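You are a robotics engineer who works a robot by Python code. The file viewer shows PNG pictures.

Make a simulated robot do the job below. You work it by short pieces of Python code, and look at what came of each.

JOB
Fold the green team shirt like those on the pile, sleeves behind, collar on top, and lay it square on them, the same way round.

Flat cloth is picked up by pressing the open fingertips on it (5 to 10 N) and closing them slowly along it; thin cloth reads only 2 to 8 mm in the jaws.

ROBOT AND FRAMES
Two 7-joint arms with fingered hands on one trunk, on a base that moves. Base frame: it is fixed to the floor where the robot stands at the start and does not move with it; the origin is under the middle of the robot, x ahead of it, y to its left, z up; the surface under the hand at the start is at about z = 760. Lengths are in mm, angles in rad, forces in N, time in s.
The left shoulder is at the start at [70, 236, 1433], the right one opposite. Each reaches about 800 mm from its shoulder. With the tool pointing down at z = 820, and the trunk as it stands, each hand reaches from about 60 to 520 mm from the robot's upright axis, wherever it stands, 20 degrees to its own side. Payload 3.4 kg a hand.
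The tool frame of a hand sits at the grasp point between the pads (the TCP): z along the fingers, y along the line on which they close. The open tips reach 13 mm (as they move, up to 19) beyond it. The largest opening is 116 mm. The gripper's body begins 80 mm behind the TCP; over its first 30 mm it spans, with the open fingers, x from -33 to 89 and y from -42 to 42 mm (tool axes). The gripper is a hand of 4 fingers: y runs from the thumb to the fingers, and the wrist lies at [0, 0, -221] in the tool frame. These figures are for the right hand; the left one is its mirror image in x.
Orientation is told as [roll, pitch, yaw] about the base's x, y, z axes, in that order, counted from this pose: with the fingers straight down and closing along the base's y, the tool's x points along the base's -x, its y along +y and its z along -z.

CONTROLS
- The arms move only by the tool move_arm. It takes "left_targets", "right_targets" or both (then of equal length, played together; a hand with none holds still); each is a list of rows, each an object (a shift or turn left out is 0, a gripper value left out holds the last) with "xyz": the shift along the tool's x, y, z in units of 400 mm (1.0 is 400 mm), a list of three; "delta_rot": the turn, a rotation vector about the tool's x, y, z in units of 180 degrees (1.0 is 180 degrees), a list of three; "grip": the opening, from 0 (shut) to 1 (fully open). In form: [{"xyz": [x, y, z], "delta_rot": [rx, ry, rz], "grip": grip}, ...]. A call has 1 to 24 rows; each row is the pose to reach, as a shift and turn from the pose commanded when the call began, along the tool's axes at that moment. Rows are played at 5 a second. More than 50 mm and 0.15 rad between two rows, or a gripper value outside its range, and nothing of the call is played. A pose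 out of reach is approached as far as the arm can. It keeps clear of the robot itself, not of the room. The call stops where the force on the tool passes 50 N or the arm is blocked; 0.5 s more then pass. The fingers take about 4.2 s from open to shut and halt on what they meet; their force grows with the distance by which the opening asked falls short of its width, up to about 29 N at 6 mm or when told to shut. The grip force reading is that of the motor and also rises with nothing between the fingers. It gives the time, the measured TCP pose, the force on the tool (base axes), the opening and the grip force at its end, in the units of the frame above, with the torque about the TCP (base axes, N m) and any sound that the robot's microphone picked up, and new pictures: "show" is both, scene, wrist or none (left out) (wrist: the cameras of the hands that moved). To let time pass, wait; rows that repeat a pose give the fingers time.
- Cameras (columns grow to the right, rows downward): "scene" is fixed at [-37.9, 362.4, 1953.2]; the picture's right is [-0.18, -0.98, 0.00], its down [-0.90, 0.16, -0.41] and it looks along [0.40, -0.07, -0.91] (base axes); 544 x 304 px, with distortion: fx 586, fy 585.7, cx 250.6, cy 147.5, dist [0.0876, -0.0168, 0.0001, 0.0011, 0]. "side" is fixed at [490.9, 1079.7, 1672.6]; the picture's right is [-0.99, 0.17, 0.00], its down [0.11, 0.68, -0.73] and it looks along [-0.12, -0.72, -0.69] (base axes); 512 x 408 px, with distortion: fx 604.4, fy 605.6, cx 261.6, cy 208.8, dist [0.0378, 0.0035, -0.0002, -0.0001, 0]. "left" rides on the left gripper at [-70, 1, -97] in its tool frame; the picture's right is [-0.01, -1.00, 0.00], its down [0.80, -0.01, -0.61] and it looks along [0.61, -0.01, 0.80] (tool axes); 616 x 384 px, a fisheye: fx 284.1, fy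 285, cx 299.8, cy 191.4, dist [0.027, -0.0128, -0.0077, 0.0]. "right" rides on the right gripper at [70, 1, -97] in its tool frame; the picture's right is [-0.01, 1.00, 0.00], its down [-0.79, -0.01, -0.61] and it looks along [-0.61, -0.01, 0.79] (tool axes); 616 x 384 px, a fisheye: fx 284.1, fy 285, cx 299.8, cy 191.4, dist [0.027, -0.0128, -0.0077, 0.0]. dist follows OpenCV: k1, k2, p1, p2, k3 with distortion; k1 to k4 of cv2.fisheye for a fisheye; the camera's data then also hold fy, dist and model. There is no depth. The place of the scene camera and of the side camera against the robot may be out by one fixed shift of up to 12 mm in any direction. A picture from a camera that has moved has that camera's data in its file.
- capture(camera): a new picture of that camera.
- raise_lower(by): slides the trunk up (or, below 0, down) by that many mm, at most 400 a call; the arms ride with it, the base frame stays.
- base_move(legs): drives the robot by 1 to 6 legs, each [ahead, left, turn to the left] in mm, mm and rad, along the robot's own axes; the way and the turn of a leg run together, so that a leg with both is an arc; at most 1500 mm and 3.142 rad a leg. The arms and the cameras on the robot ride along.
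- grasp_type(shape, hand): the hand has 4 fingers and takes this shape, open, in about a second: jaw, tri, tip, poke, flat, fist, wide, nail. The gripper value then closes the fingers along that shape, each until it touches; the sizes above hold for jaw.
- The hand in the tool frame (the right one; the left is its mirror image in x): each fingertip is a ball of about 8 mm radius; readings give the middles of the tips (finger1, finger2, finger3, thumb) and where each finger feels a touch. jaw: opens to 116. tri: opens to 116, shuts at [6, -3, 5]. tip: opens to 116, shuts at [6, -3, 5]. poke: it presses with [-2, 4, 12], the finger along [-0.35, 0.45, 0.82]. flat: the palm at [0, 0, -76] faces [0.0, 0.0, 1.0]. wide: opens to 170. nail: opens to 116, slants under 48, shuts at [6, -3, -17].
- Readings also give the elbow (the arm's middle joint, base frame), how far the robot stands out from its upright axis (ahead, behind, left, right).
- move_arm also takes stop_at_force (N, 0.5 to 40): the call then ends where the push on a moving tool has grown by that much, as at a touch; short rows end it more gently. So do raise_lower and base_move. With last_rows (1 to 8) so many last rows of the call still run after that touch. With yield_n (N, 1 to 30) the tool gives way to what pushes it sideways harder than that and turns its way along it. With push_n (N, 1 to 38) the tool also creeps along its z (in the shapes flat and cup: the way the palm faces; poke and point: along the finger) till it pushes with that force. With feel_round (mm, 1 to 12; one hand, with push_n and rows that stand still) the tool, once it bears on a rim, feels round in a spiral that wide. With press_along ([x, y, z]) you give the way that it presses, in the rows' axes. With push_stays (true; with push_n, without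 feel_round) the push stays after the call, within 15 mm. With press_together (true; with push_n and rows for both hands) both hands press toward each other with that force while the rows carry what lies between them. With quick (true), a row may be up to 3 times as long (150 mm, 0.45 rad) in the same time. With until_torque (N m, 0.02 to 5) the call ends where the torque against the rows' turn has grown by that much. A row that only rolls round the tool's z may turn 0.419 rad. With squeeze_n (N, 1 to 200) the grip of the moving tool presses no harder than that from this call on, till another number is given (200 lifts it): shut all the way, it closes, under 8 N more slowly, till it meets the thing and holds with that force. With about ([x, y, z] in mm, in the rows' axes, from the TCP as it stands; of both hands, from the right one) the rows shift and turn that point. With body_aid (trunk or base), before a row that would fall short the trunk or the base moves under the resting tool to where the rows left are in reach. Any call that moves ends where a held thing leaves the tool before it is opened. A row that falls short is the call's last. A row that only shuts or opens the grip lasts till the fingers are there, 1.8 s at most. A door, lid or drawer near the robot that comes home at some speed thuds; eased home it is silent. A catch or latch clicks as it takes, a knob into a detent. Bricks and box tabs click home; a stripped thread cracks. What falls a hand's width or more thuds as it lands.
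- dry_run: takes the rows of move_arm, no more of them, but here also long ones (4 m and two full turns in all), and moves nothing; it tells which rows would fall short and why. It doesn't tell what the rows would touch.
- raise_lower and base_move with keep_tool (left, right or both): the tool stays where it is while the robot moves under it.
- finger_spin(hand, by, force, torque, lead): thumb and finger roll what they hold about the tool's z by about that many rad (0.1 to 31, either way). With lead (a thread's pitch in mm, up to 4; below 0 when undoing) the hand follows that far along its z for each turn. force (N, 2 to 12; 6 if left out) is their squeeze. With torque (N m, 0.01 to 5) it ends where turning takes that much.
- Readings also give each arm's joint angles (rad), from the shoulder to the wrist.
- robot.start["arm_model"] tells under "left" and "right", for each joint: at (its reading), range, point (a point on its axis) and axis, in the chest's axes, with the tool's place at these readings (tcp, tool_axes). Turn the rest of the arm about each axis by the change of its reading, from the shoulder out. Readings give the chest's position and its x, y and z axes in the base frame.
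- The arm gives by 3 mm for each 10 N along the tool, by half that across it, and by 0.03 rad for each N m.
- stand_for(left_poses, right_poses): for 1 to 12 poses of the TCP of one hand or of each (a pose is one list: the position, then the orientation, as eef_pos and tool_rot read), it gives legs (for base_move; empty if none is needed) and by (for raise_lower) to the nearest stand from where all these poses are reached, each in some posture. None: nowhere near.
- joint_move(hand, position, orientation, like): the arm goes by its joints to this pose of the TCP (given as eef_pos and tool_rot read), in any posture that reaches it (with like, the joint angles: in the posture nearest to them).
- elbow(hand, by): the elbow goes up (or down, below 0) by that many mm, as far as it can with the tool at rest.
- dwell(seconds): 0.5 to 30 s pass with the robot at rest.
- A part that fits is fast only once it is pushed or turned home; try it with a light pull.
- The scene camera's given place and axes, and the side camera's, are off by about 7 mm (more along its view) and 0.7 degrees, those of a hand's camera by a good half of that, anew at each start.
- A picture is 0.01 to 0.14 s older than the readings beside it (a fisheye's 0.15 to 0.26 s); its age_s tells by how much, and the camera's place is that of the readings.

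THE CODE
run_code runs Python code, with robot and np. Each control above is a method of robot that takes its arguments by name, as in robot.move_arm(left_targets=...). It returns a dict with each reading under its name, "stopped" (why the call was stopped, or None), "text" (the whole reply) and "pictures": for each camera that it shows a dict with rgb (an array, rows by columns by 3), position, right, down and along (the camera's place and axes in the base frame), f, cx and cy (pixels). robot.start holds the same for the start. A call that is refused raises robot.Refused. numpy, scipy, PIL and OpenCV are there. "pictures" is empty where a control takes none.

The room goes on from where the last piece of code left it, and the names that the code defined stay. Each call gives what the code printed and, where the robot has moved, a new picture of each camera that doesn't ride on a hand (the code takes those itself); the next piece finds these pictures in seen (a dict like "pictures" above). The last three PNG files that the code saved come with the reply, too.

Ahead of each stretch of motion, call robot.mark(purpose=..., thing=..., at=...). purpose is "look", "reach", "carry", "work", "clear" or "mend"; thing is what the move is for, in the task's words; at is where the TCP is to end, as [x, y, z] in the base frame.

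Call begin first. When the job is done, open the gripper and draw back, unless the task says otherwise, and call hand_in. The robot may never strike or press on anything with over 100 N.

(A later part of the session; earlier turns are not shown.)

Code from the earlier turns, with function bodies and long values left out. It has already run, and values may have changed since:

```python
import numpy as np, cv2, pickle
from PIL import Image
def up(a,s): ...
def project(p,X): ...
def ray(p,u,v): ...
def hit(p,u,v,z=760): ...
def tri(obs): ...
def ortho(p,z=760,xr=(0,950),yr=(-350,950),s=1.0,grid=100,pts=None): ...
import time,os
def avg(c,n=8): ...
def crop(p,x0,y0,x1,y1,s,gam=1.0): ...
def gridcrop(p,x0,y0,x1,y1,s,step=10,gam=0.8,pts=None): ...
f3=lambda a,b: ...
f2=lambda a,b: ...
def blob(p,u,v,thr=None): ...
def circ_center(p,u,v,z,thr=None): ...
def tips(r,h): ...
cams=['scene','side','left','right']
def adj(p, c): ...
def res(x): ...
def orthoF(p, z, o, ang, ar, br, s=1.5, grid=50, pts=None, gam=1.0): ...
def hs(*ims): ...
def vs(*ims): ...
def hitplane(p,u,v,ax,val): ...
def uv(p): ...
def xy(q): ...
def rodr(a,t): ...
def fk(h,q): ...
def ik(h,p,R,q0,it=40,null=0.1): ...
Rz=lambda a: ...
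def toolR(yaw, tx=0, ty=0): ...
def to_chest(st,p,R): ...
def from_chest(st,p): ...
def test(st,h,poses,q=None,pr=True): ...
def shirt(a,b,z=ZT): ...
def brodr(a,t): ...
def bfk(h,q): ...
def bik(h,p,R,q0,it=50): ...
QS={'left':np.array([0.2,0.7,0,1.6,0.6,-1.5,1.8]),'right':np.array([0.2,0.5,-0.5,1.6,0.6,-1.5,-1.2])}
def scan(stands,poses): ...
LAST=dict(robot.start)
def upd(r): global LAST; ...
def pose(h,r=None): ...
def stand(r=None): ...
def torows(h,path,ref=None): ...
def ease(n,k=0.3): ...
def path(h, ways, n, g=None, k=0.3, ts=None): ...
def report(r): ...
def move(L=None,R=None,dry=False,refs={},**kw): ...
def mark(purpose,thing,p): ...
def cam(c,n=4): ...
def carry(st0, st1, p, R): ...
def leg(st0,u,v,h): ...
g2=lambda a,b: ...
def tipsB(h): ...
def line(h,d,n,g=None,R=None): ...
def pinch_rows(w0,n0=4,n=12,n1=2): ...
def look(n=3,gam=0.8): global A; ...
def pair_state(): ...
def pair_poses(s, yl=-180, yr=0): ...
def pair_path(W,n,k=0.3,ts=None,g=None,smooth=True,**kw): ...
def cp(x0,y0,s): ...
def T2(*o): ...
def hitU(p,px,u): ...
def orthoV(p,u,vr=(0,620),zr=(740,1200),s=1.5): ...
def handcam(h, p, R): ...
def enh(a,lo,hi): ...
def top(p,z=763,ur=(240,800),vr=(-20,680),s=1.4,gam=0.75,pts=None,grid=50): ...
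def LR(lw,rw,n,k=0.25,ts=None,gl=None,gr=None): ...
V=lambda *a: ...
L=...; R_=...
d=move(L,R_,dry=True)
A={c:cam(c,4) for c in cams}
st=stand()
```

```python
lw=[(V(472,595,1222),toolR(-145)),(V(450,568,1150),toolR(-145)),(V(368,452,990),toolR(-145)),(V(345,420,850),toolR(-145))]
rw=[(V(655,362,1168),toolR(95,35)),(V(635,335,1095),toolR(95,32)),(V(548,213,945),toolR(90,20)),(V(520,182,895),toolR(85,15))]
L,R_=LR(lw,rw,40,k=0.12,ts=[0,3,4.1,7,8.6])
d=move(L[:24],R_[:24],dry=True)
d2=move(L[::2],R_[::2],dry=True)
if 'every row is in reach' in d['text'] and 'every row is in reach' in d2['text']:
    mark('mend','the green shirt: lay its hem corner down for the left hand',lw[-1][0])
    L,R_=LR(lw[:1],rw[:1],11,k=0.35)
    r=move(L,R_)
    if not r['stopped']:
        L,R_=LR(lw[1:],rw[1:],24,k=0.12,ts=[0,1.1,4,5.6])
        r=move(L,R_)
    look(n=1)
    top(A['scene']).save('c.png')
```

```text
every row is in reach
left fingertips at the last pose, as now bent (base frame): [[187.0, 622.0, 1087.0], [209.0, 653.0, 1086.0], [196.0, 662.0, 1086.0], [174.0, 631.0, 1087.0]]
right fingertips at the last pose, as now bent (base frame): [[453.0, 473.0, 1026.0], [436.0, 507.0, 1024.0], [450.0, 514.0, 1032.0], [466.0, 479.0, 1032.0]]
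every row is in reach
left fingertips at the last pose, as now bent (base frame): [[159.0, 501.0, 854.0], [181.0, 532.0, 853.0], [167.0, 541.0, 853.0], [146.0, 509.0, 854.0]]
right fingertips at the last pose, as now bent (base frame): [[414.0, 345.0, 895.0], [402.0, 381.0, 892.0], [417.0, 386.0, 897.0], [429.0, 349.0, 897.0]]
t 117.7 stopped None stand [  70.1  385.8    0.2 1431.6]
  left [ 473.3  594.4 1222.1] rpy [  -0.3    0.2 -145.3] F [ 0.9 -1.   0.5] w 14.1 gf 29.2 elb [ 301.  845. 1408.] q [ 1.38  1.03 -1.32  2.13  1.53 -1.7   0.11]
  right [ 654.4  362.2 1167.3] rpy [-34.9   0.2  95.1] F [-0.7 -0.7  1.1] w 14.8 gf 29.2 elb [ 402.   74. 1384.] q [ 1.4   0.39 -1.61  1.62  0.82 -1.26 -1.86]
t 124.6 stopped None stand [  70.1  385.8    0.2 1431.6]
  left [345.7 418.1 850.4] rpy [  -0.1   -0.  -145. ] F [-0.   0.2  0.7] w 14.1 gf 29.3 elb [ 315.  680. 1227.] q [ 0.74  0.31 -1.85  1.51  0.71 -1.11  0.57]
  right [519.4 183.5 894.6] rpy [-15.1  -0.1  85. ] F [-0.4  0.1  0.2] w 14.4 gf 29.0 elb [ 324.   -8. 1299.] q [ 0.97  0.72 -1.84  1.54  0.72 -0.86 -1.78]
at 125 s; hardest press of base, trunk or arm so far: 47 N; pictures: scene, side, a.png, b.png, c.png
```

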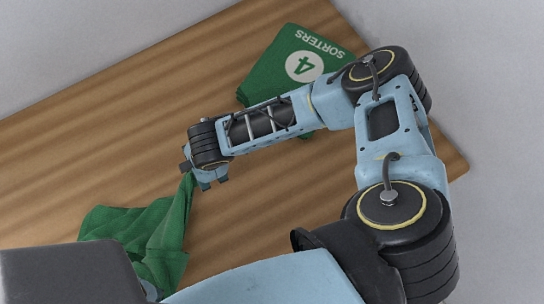

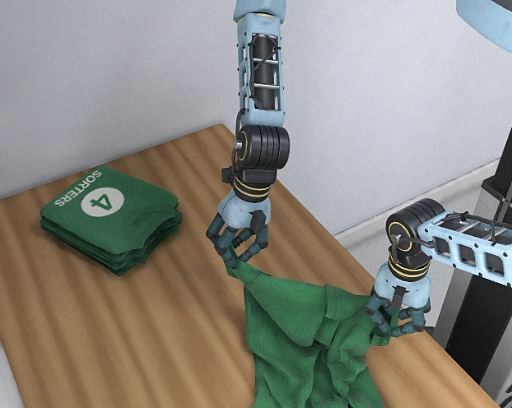

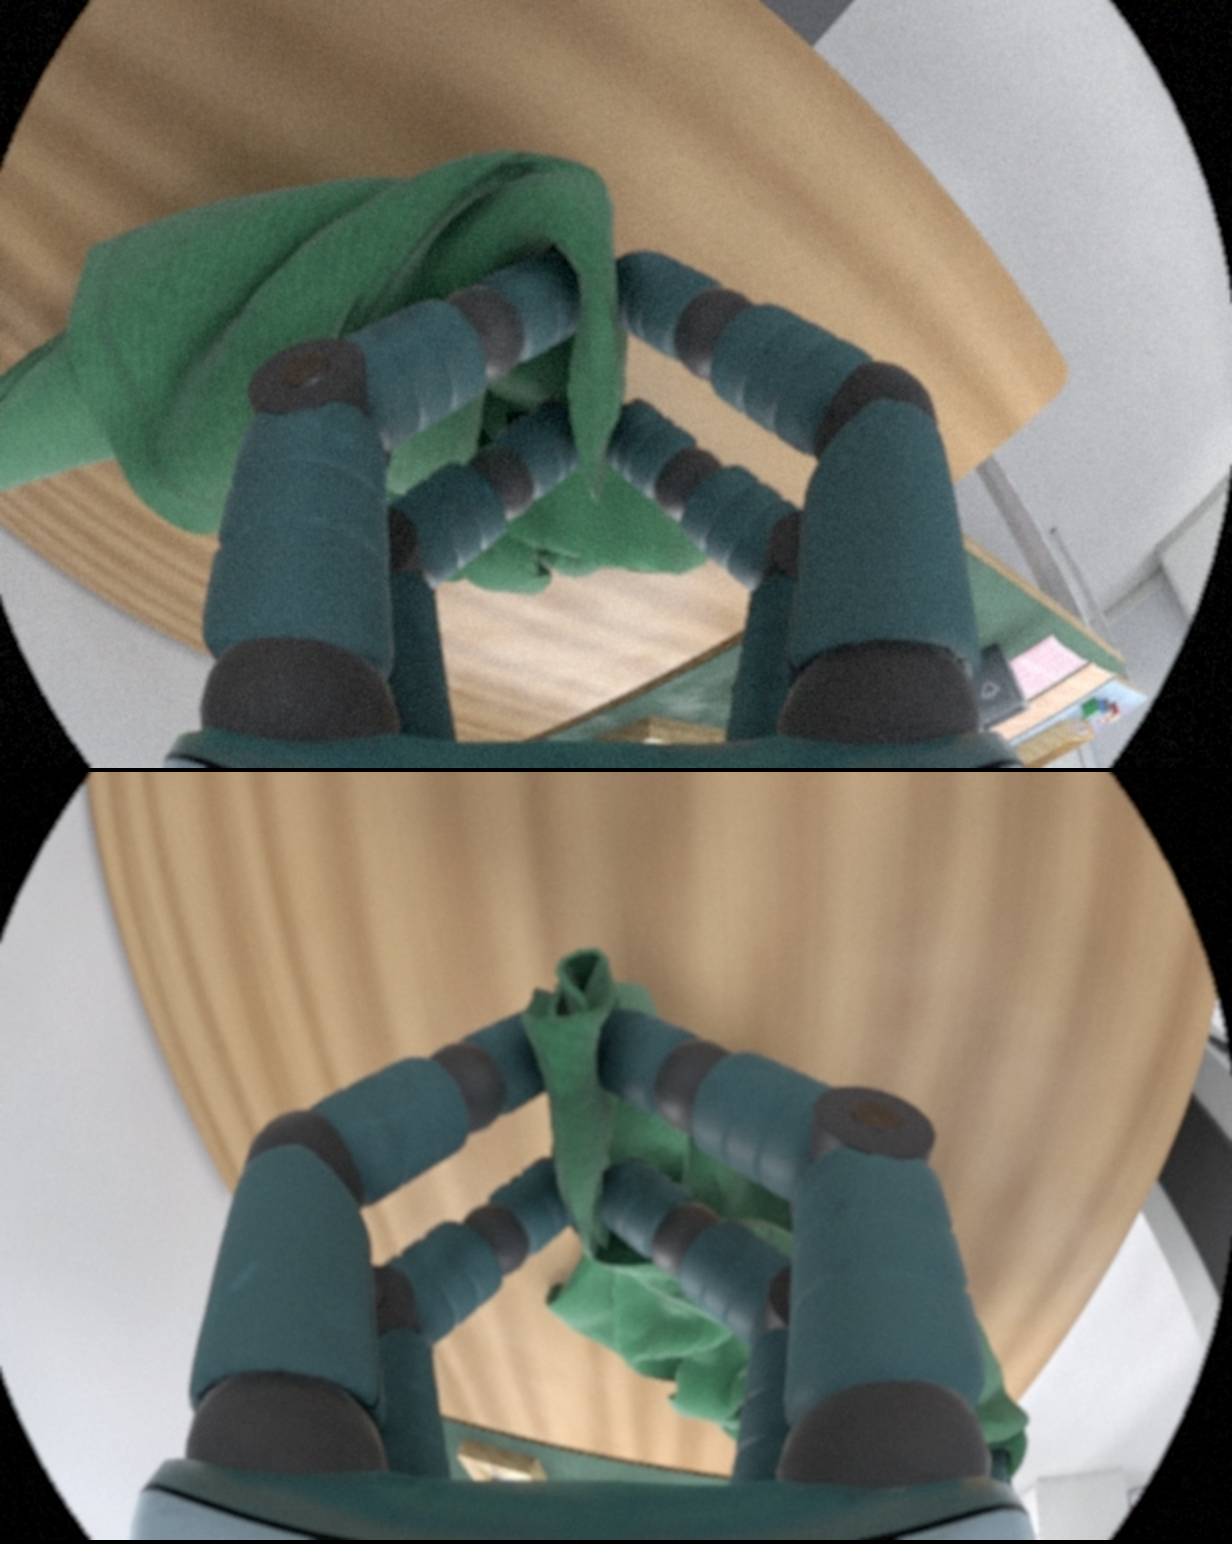

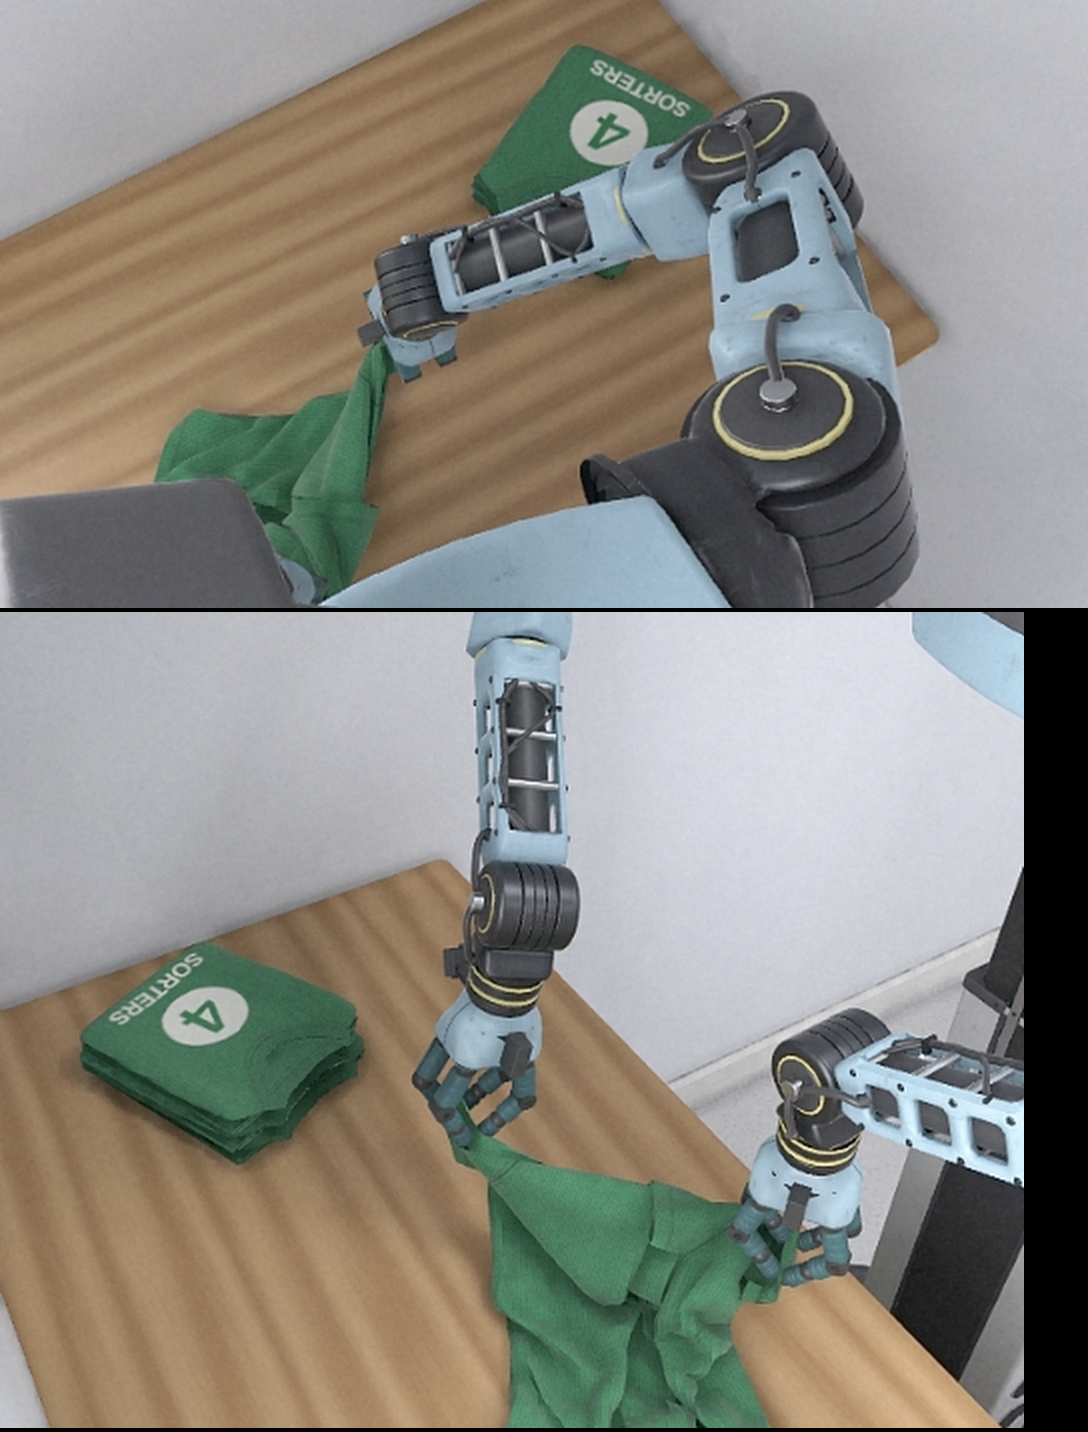

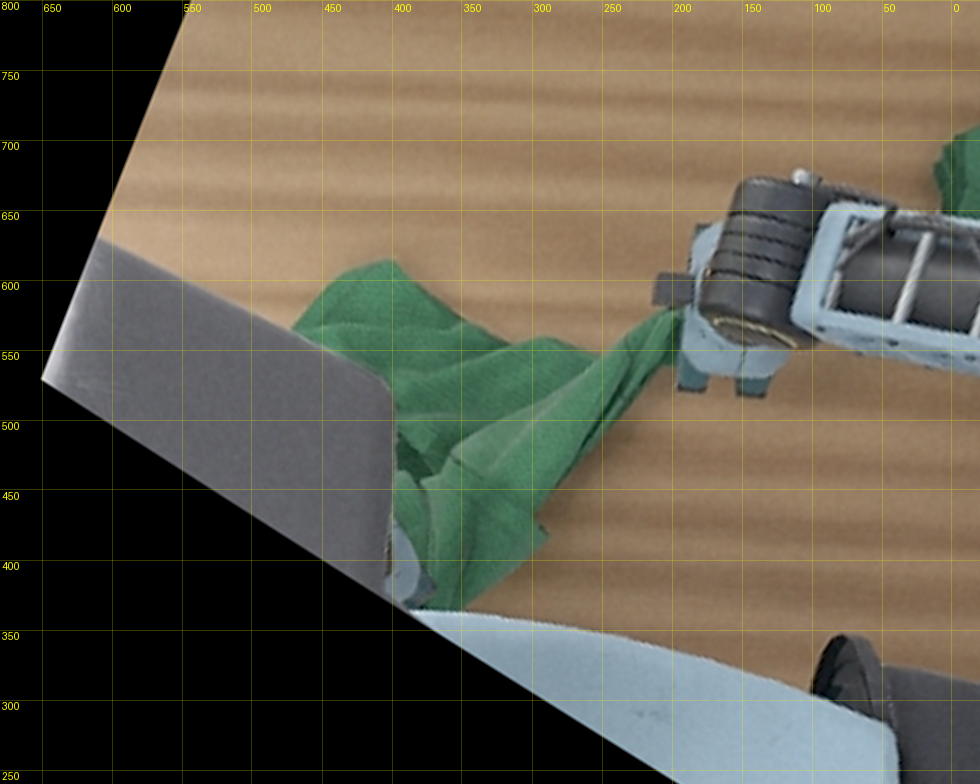

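```python
A={c:cam(c,5) for c in cams}
Image.fromarray(crop(A['scene'],65,175,200,260,10,0.7)).save('a.png')
Image.fromarray(crop(A['right'],255,225,395,340,9,1.0)).save('b.png')
vs(crop(A['left'],200,215,380,310,7,1.0),crop(A['side'],225,250,405,408,4,0.8)).save('c.png')
```

```text
at 125 s; hardest press of base, trunk or arm so far: 47 N; pictures: a.png, b.png, c.png
```

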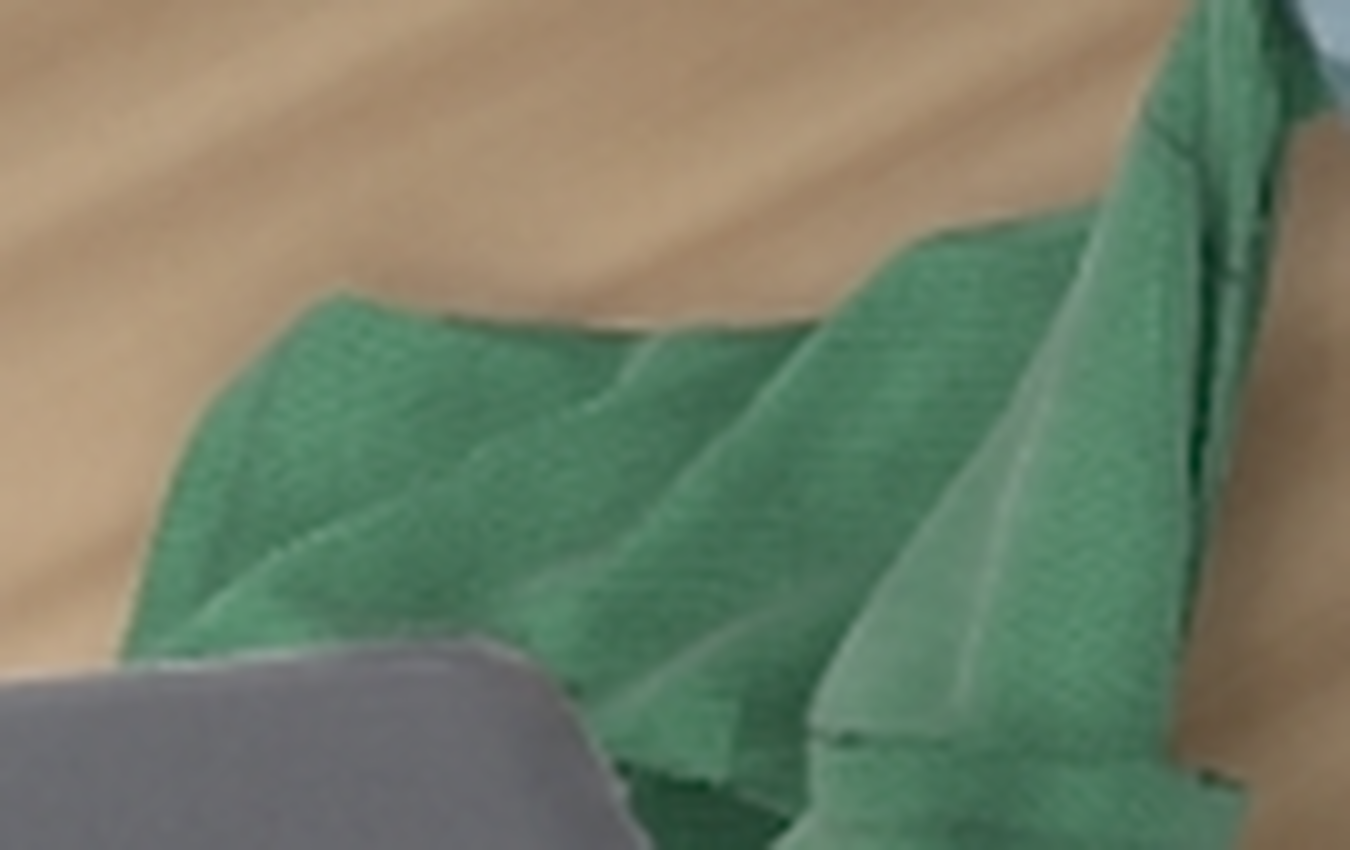

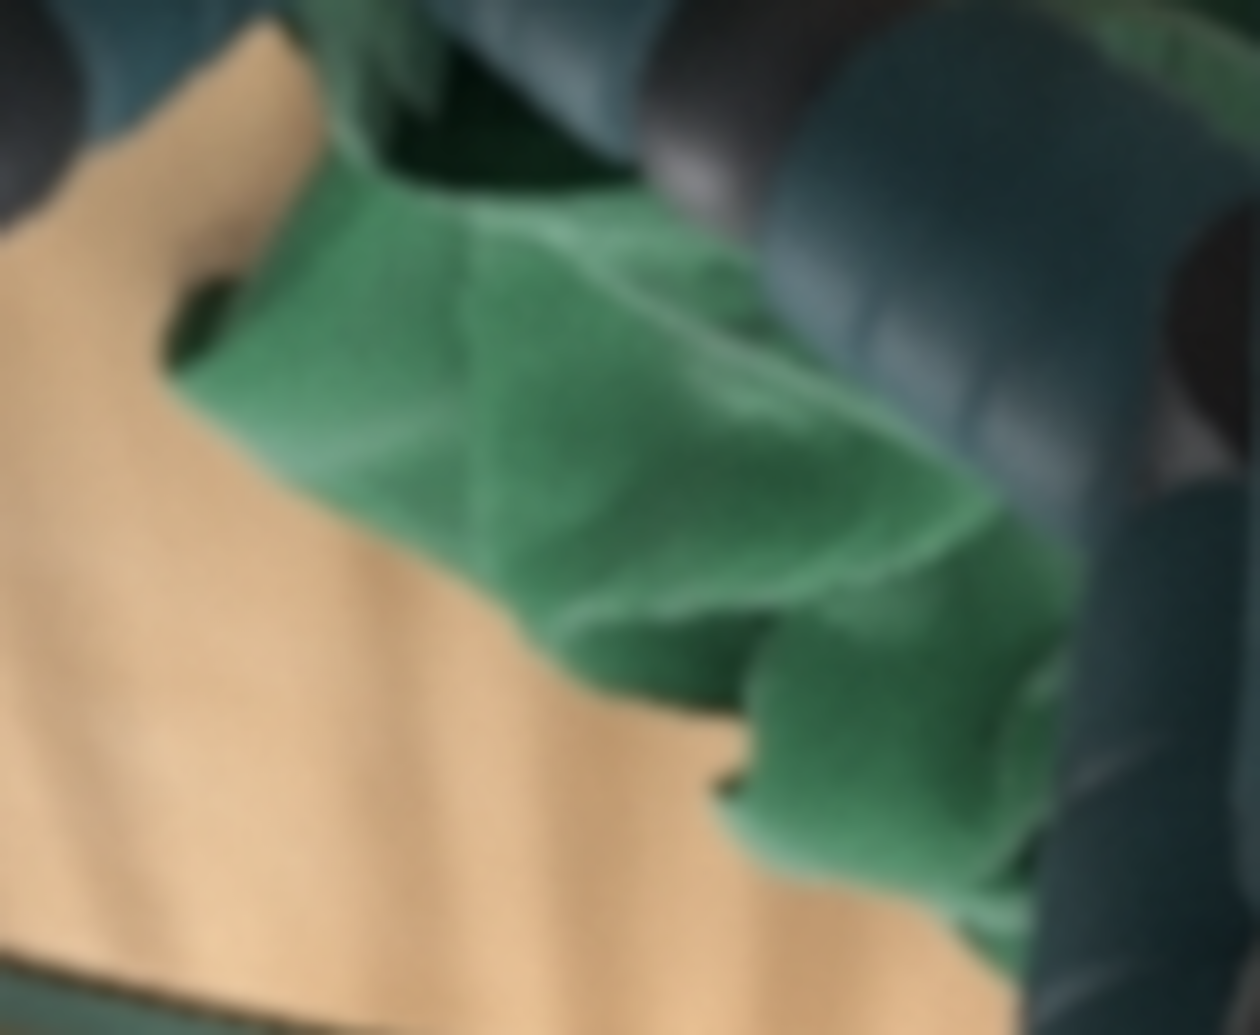

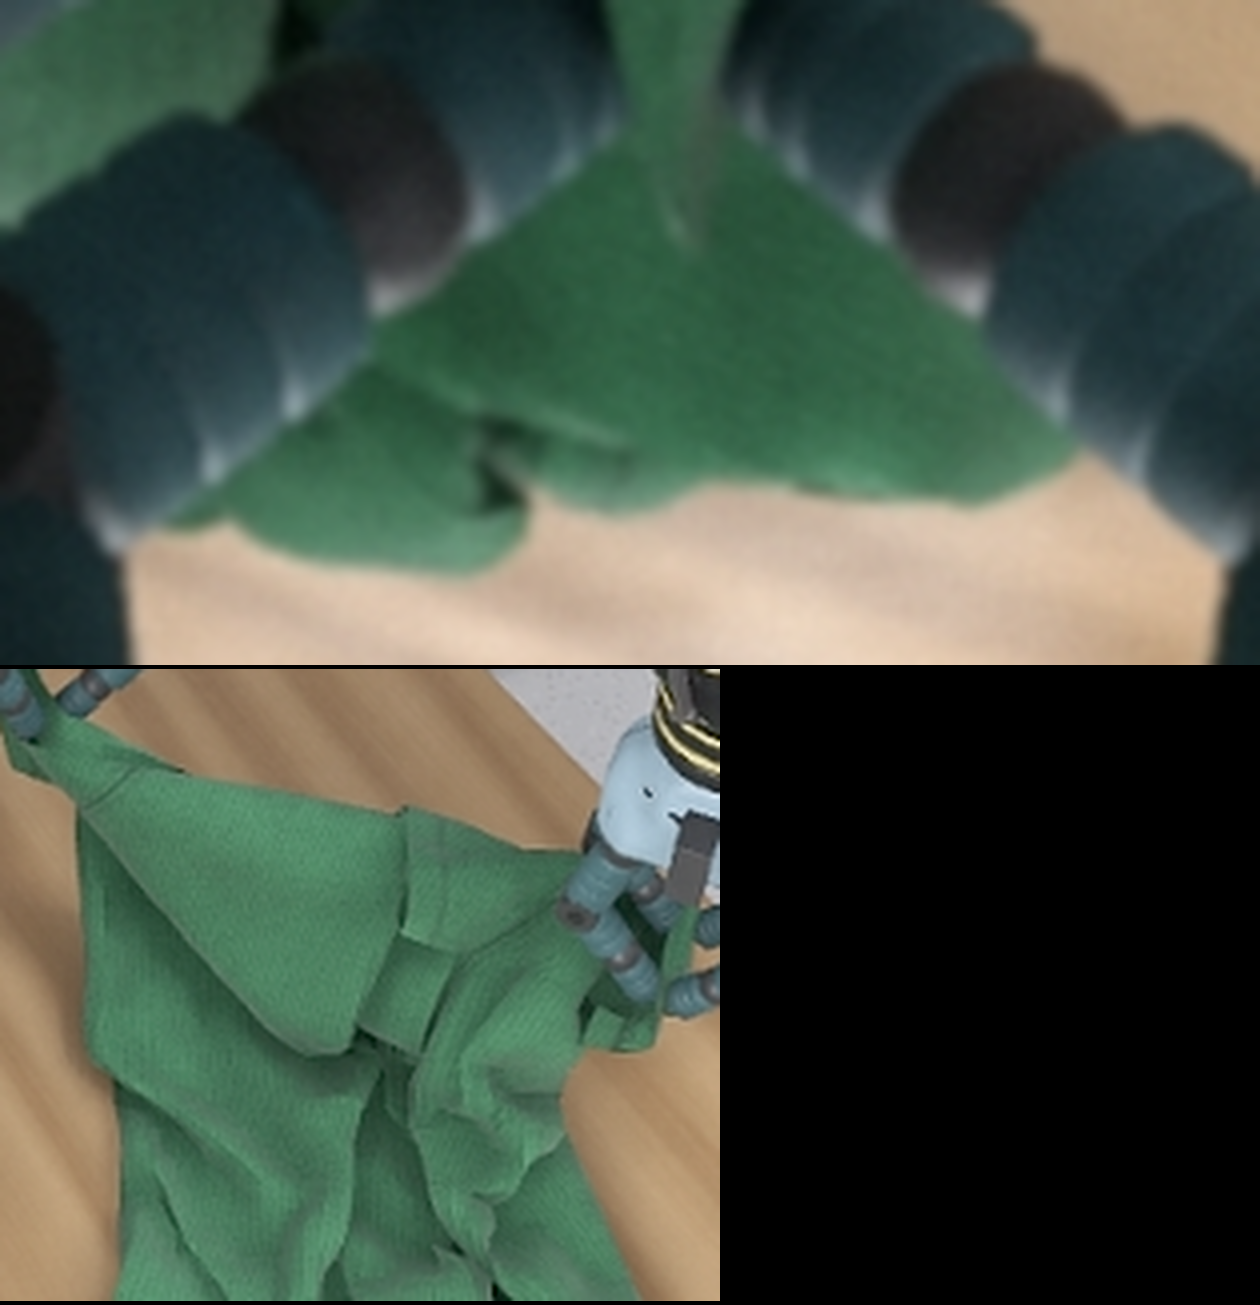

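```python
st=(70,386,0.2,1220)
test(st,'left',[(V(590,400,850),toolR(-126)),(V(585,400,776),toolR(-126))],q=QS['left'])
test(st,'right',[pose('right')],q=np.array(LAST['right_joint angles']))
st=(120,330,0,1220)
test(st,'left',[(V(590,400,850),toolR(-126)),(V(585,400,776),toolR(-126))],q=QS['left'])
test(st,'right',[pose('right')],q=np.array(LAST['right_joint angles']))
```

```text
left [590. 400. 850.] err 0 0.00 q [ 0.89  0.03 -0.98  1.11  0.73 -1.67  0.19] margin 0.33 j6 elbow [ 368.  609. 1062.] sw 520
  left [585. 400. 776.] err 0 0.00 q [ 0.9   0.02 -1.17  0.93  0.82 -1.43  0.19] margin 0.42 j2 elbow [ 365.  603. 1059.] sw 542
  right [519. 184. 895.] err 0 0.00 q [ 1.27  1.02 -1.61  2.1   1.03 -1.31 -1.88] margin 0.41 j4 elbow [ 306.  -67. 1169.] sw 337
  left [590. 400. 850.] err 0 0.00 q [ 0.75  0.31 -0.97  1.54  0.77 -1.76  0.28] margin 0.25 j6 elbow [ 389.  627. 1036.] sw 454
  left [585. 400. 776.] err 0 0.00 q [ 0.77  0.33 -1.18  1.4   0.83 -1.5   0.31] margin 0.51 j6 elbow [ 390.  631. 1038.] sw 479
  right [519. 184. 895.] err 0 0.00 q [ 1.25  0.89 -1.65  2.24  0.94 -1.42 -1.64] margin 0.27 j4 elbow [ 378. -101. 1156.] sw 304
at 125 s; hardest press of base, trunk or arm so far: 47 N; pictures: none, as the robot has not moved
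```

```python
pl,Rl=pose('left')
P_=path('left',[(pl+[10,5,70],Rl),(V(575,410,1050),toolR(-126))],12,k=0.25)
L=[(pl,Rl,36/116)]+[(p,R,min(64,36+14*i)/116) for i,(p,R,g) in enumerate(P_)]
d=move(L,None,dry=True)
if 'every row is in reach' in d['text']:
    mark('mend','the green shirt, its right hem corner',[585,400,776])
    r=move(L,None)
    if not r['stopped']:
        r=upd(robot.raise_lower(by=1220-stand()[3],keep_tool='right'));report(r)
    look(n=2)
    top(A['left'],ur=(440,700),vr=(280,600),s=3.5,grid=20,pts=[uv(t) for t in tipsB('left')]).save('c.png')
```

```text
every row is in reach
left fingertips at the last pose, as now bent (base frame): [[380.0, 577.0, 1050.0], [391.0, 614.0, 1049.0], [374.0, 618.0, 1049.0], [365.0, 581.0, 1050.0]]
t 128.6 stopped None stand [  70.1  385.8    0.2 1431. ]
  left [ 575.1  411.6 1050.6] rpy [   0.1   -0.4 -125.8] F [0.4 0.4 1. ] w 63.1 gf 0.1 elb [ 391.  654. 1321.] q [ 1.14  0.22 -1.46  1.23  1.18 -1.44  0.39]
  right [519.8 183.2 894.9] rpy [-15.1  -0.1  85. ] F [-0.2 -0.5  0.6] w 14.4 gf 28.5 elb [ 323.   -9. 1299.] q [ 0.97  0.72 -1.84  1.55  0.72 -0.86 -1.78]
t 132.4 stopped None stand [  70.1  385.8    0.2 1221.5]
  left [574.  411.6 840.2] rpy [   0.2   -0.3 -125.8] F [-0.1  0.7  0.1] w 63.1 gf 0.1 elb [ 391.  654. 1112.] q [ 1.14  0.22 -1.46  1.23  1.18 -1.44  0.39]
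  right [519.7 182.9 895.1] rpy [-15.1  -0.1  85. ] F [ 0.2 -0.4  0.1] w 14.4 gf 29.0 elb [ 307.  -66. 1180.] q [ 1.34  1.01 -1.69  2.1   1.04 -1.28 -1.87]
at 132 s; hardest press of base, trunk or arm so far: 47 N; pictures: scene, side, a.png, b.png, c.png
```

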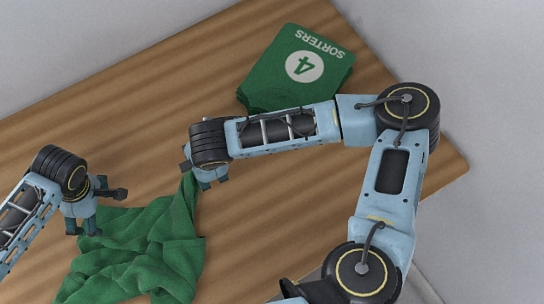

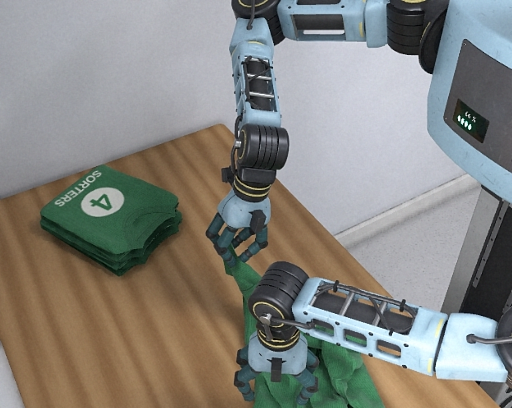

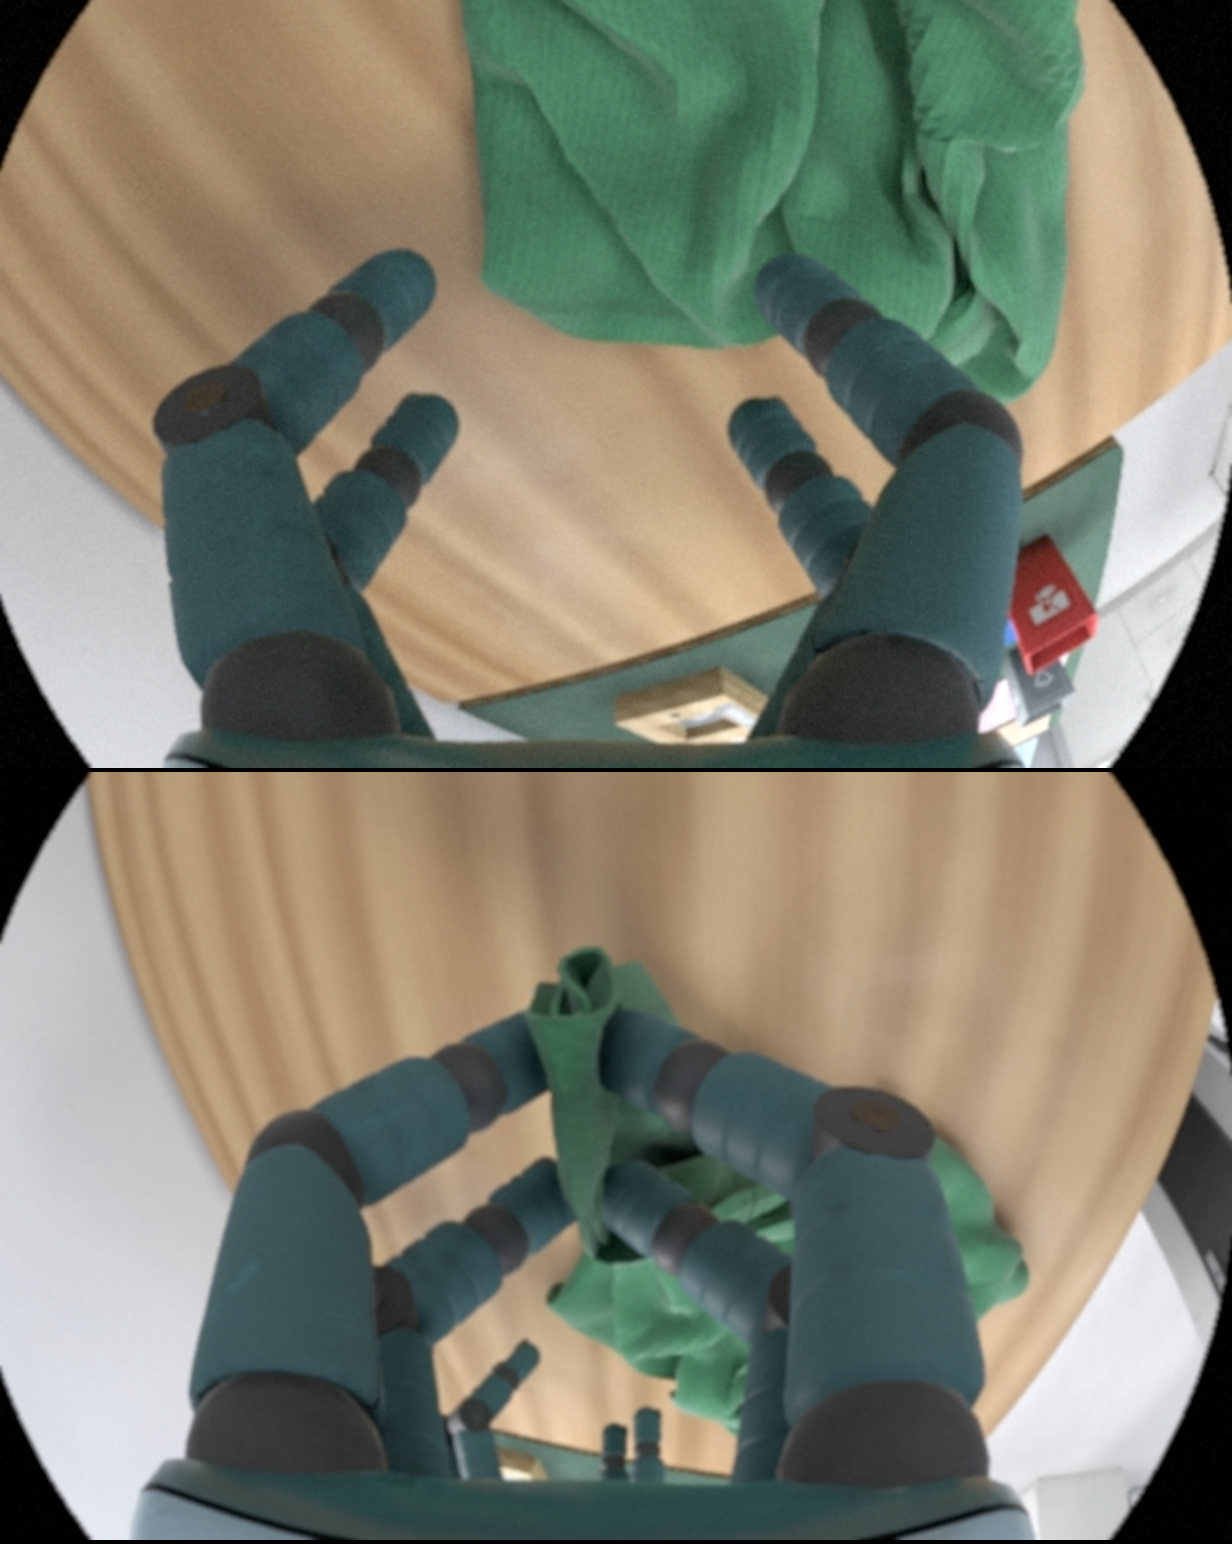

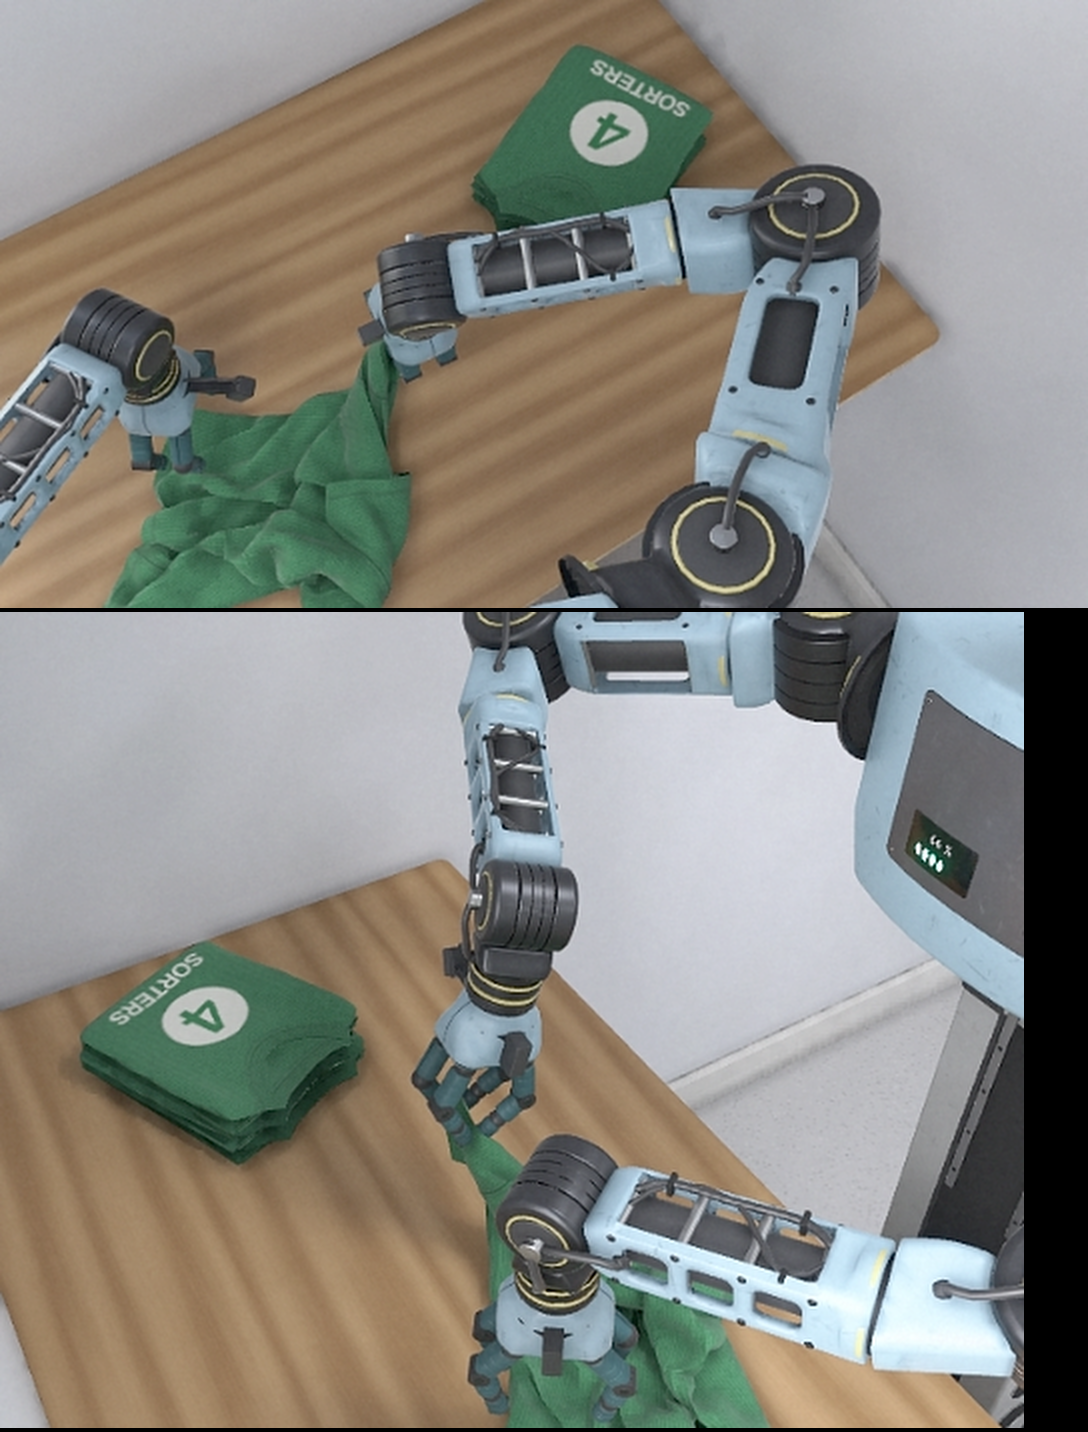

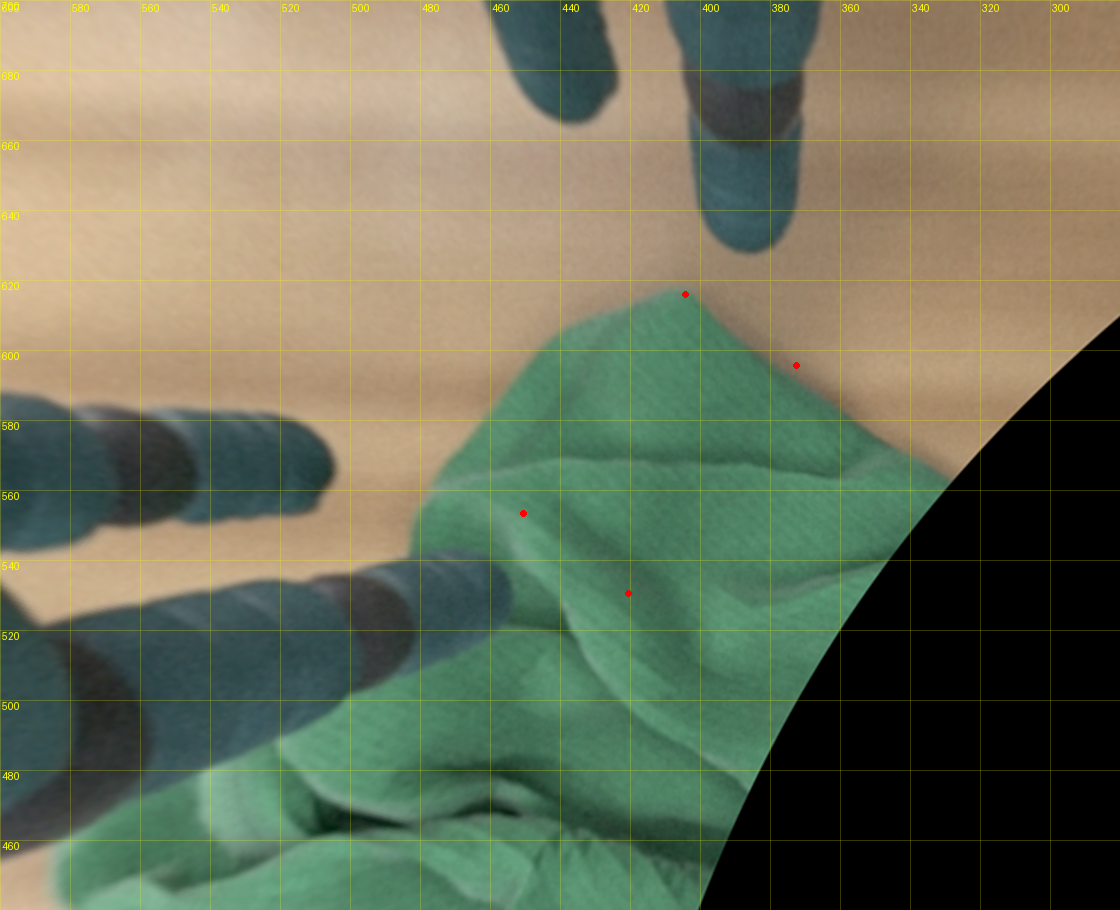

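```python
R_=path('right',[(V(440,68,885),toolR(80,10))],10)
d=move(None,R_,dry=True)
if 'every row is in reach' in d['text']:
    mark('mend','the green shirt: unroll its hem corner',[440,68,885])
    r=move(None,R_)
    look(n=2)
    top(A['left'],ur=(440,700),vr=(280,600),s=3.5,grid=20,pts=[uv(t) for t in tipsB('left')]).save('c.png')
```

```text
every row is in reach
right fingertips at the last pose, as now bent (base frame): [[382.0, 209.0, 882.0], [372.0, 245.0, 881.0], [388.0, 249.0, 884.0], [396.0, 213.0, 884.0]]
t 134.9 stopped None stand [  70.1  385.8    0.2 1221.4]
  left [574.1 411.2 839.9] rpy [   0.2   -0.3 -125.8] F [-0.1  0.5  0.4] w 63.1 gf 0.0 elb [ 391.  654. 1111.] q [ 1.14  0.22 -1.46  1.23  1.18 -1.44  0.39]
  right [440.1  67.8 884.2] rpy [-10.   -0.1  80. ] F [ 0.4 -0.1  0.2] w 14.1 gf 28.6 elb [ 188. -120. 1204.] q [ 1.28  1.5  -1.71  2.28  1.1  -1.17 -2.07]
at 135 s; hardest press of base, trunk or arm so far: 47 N; pictures: scene, side, a.png, b.png, c.png
```

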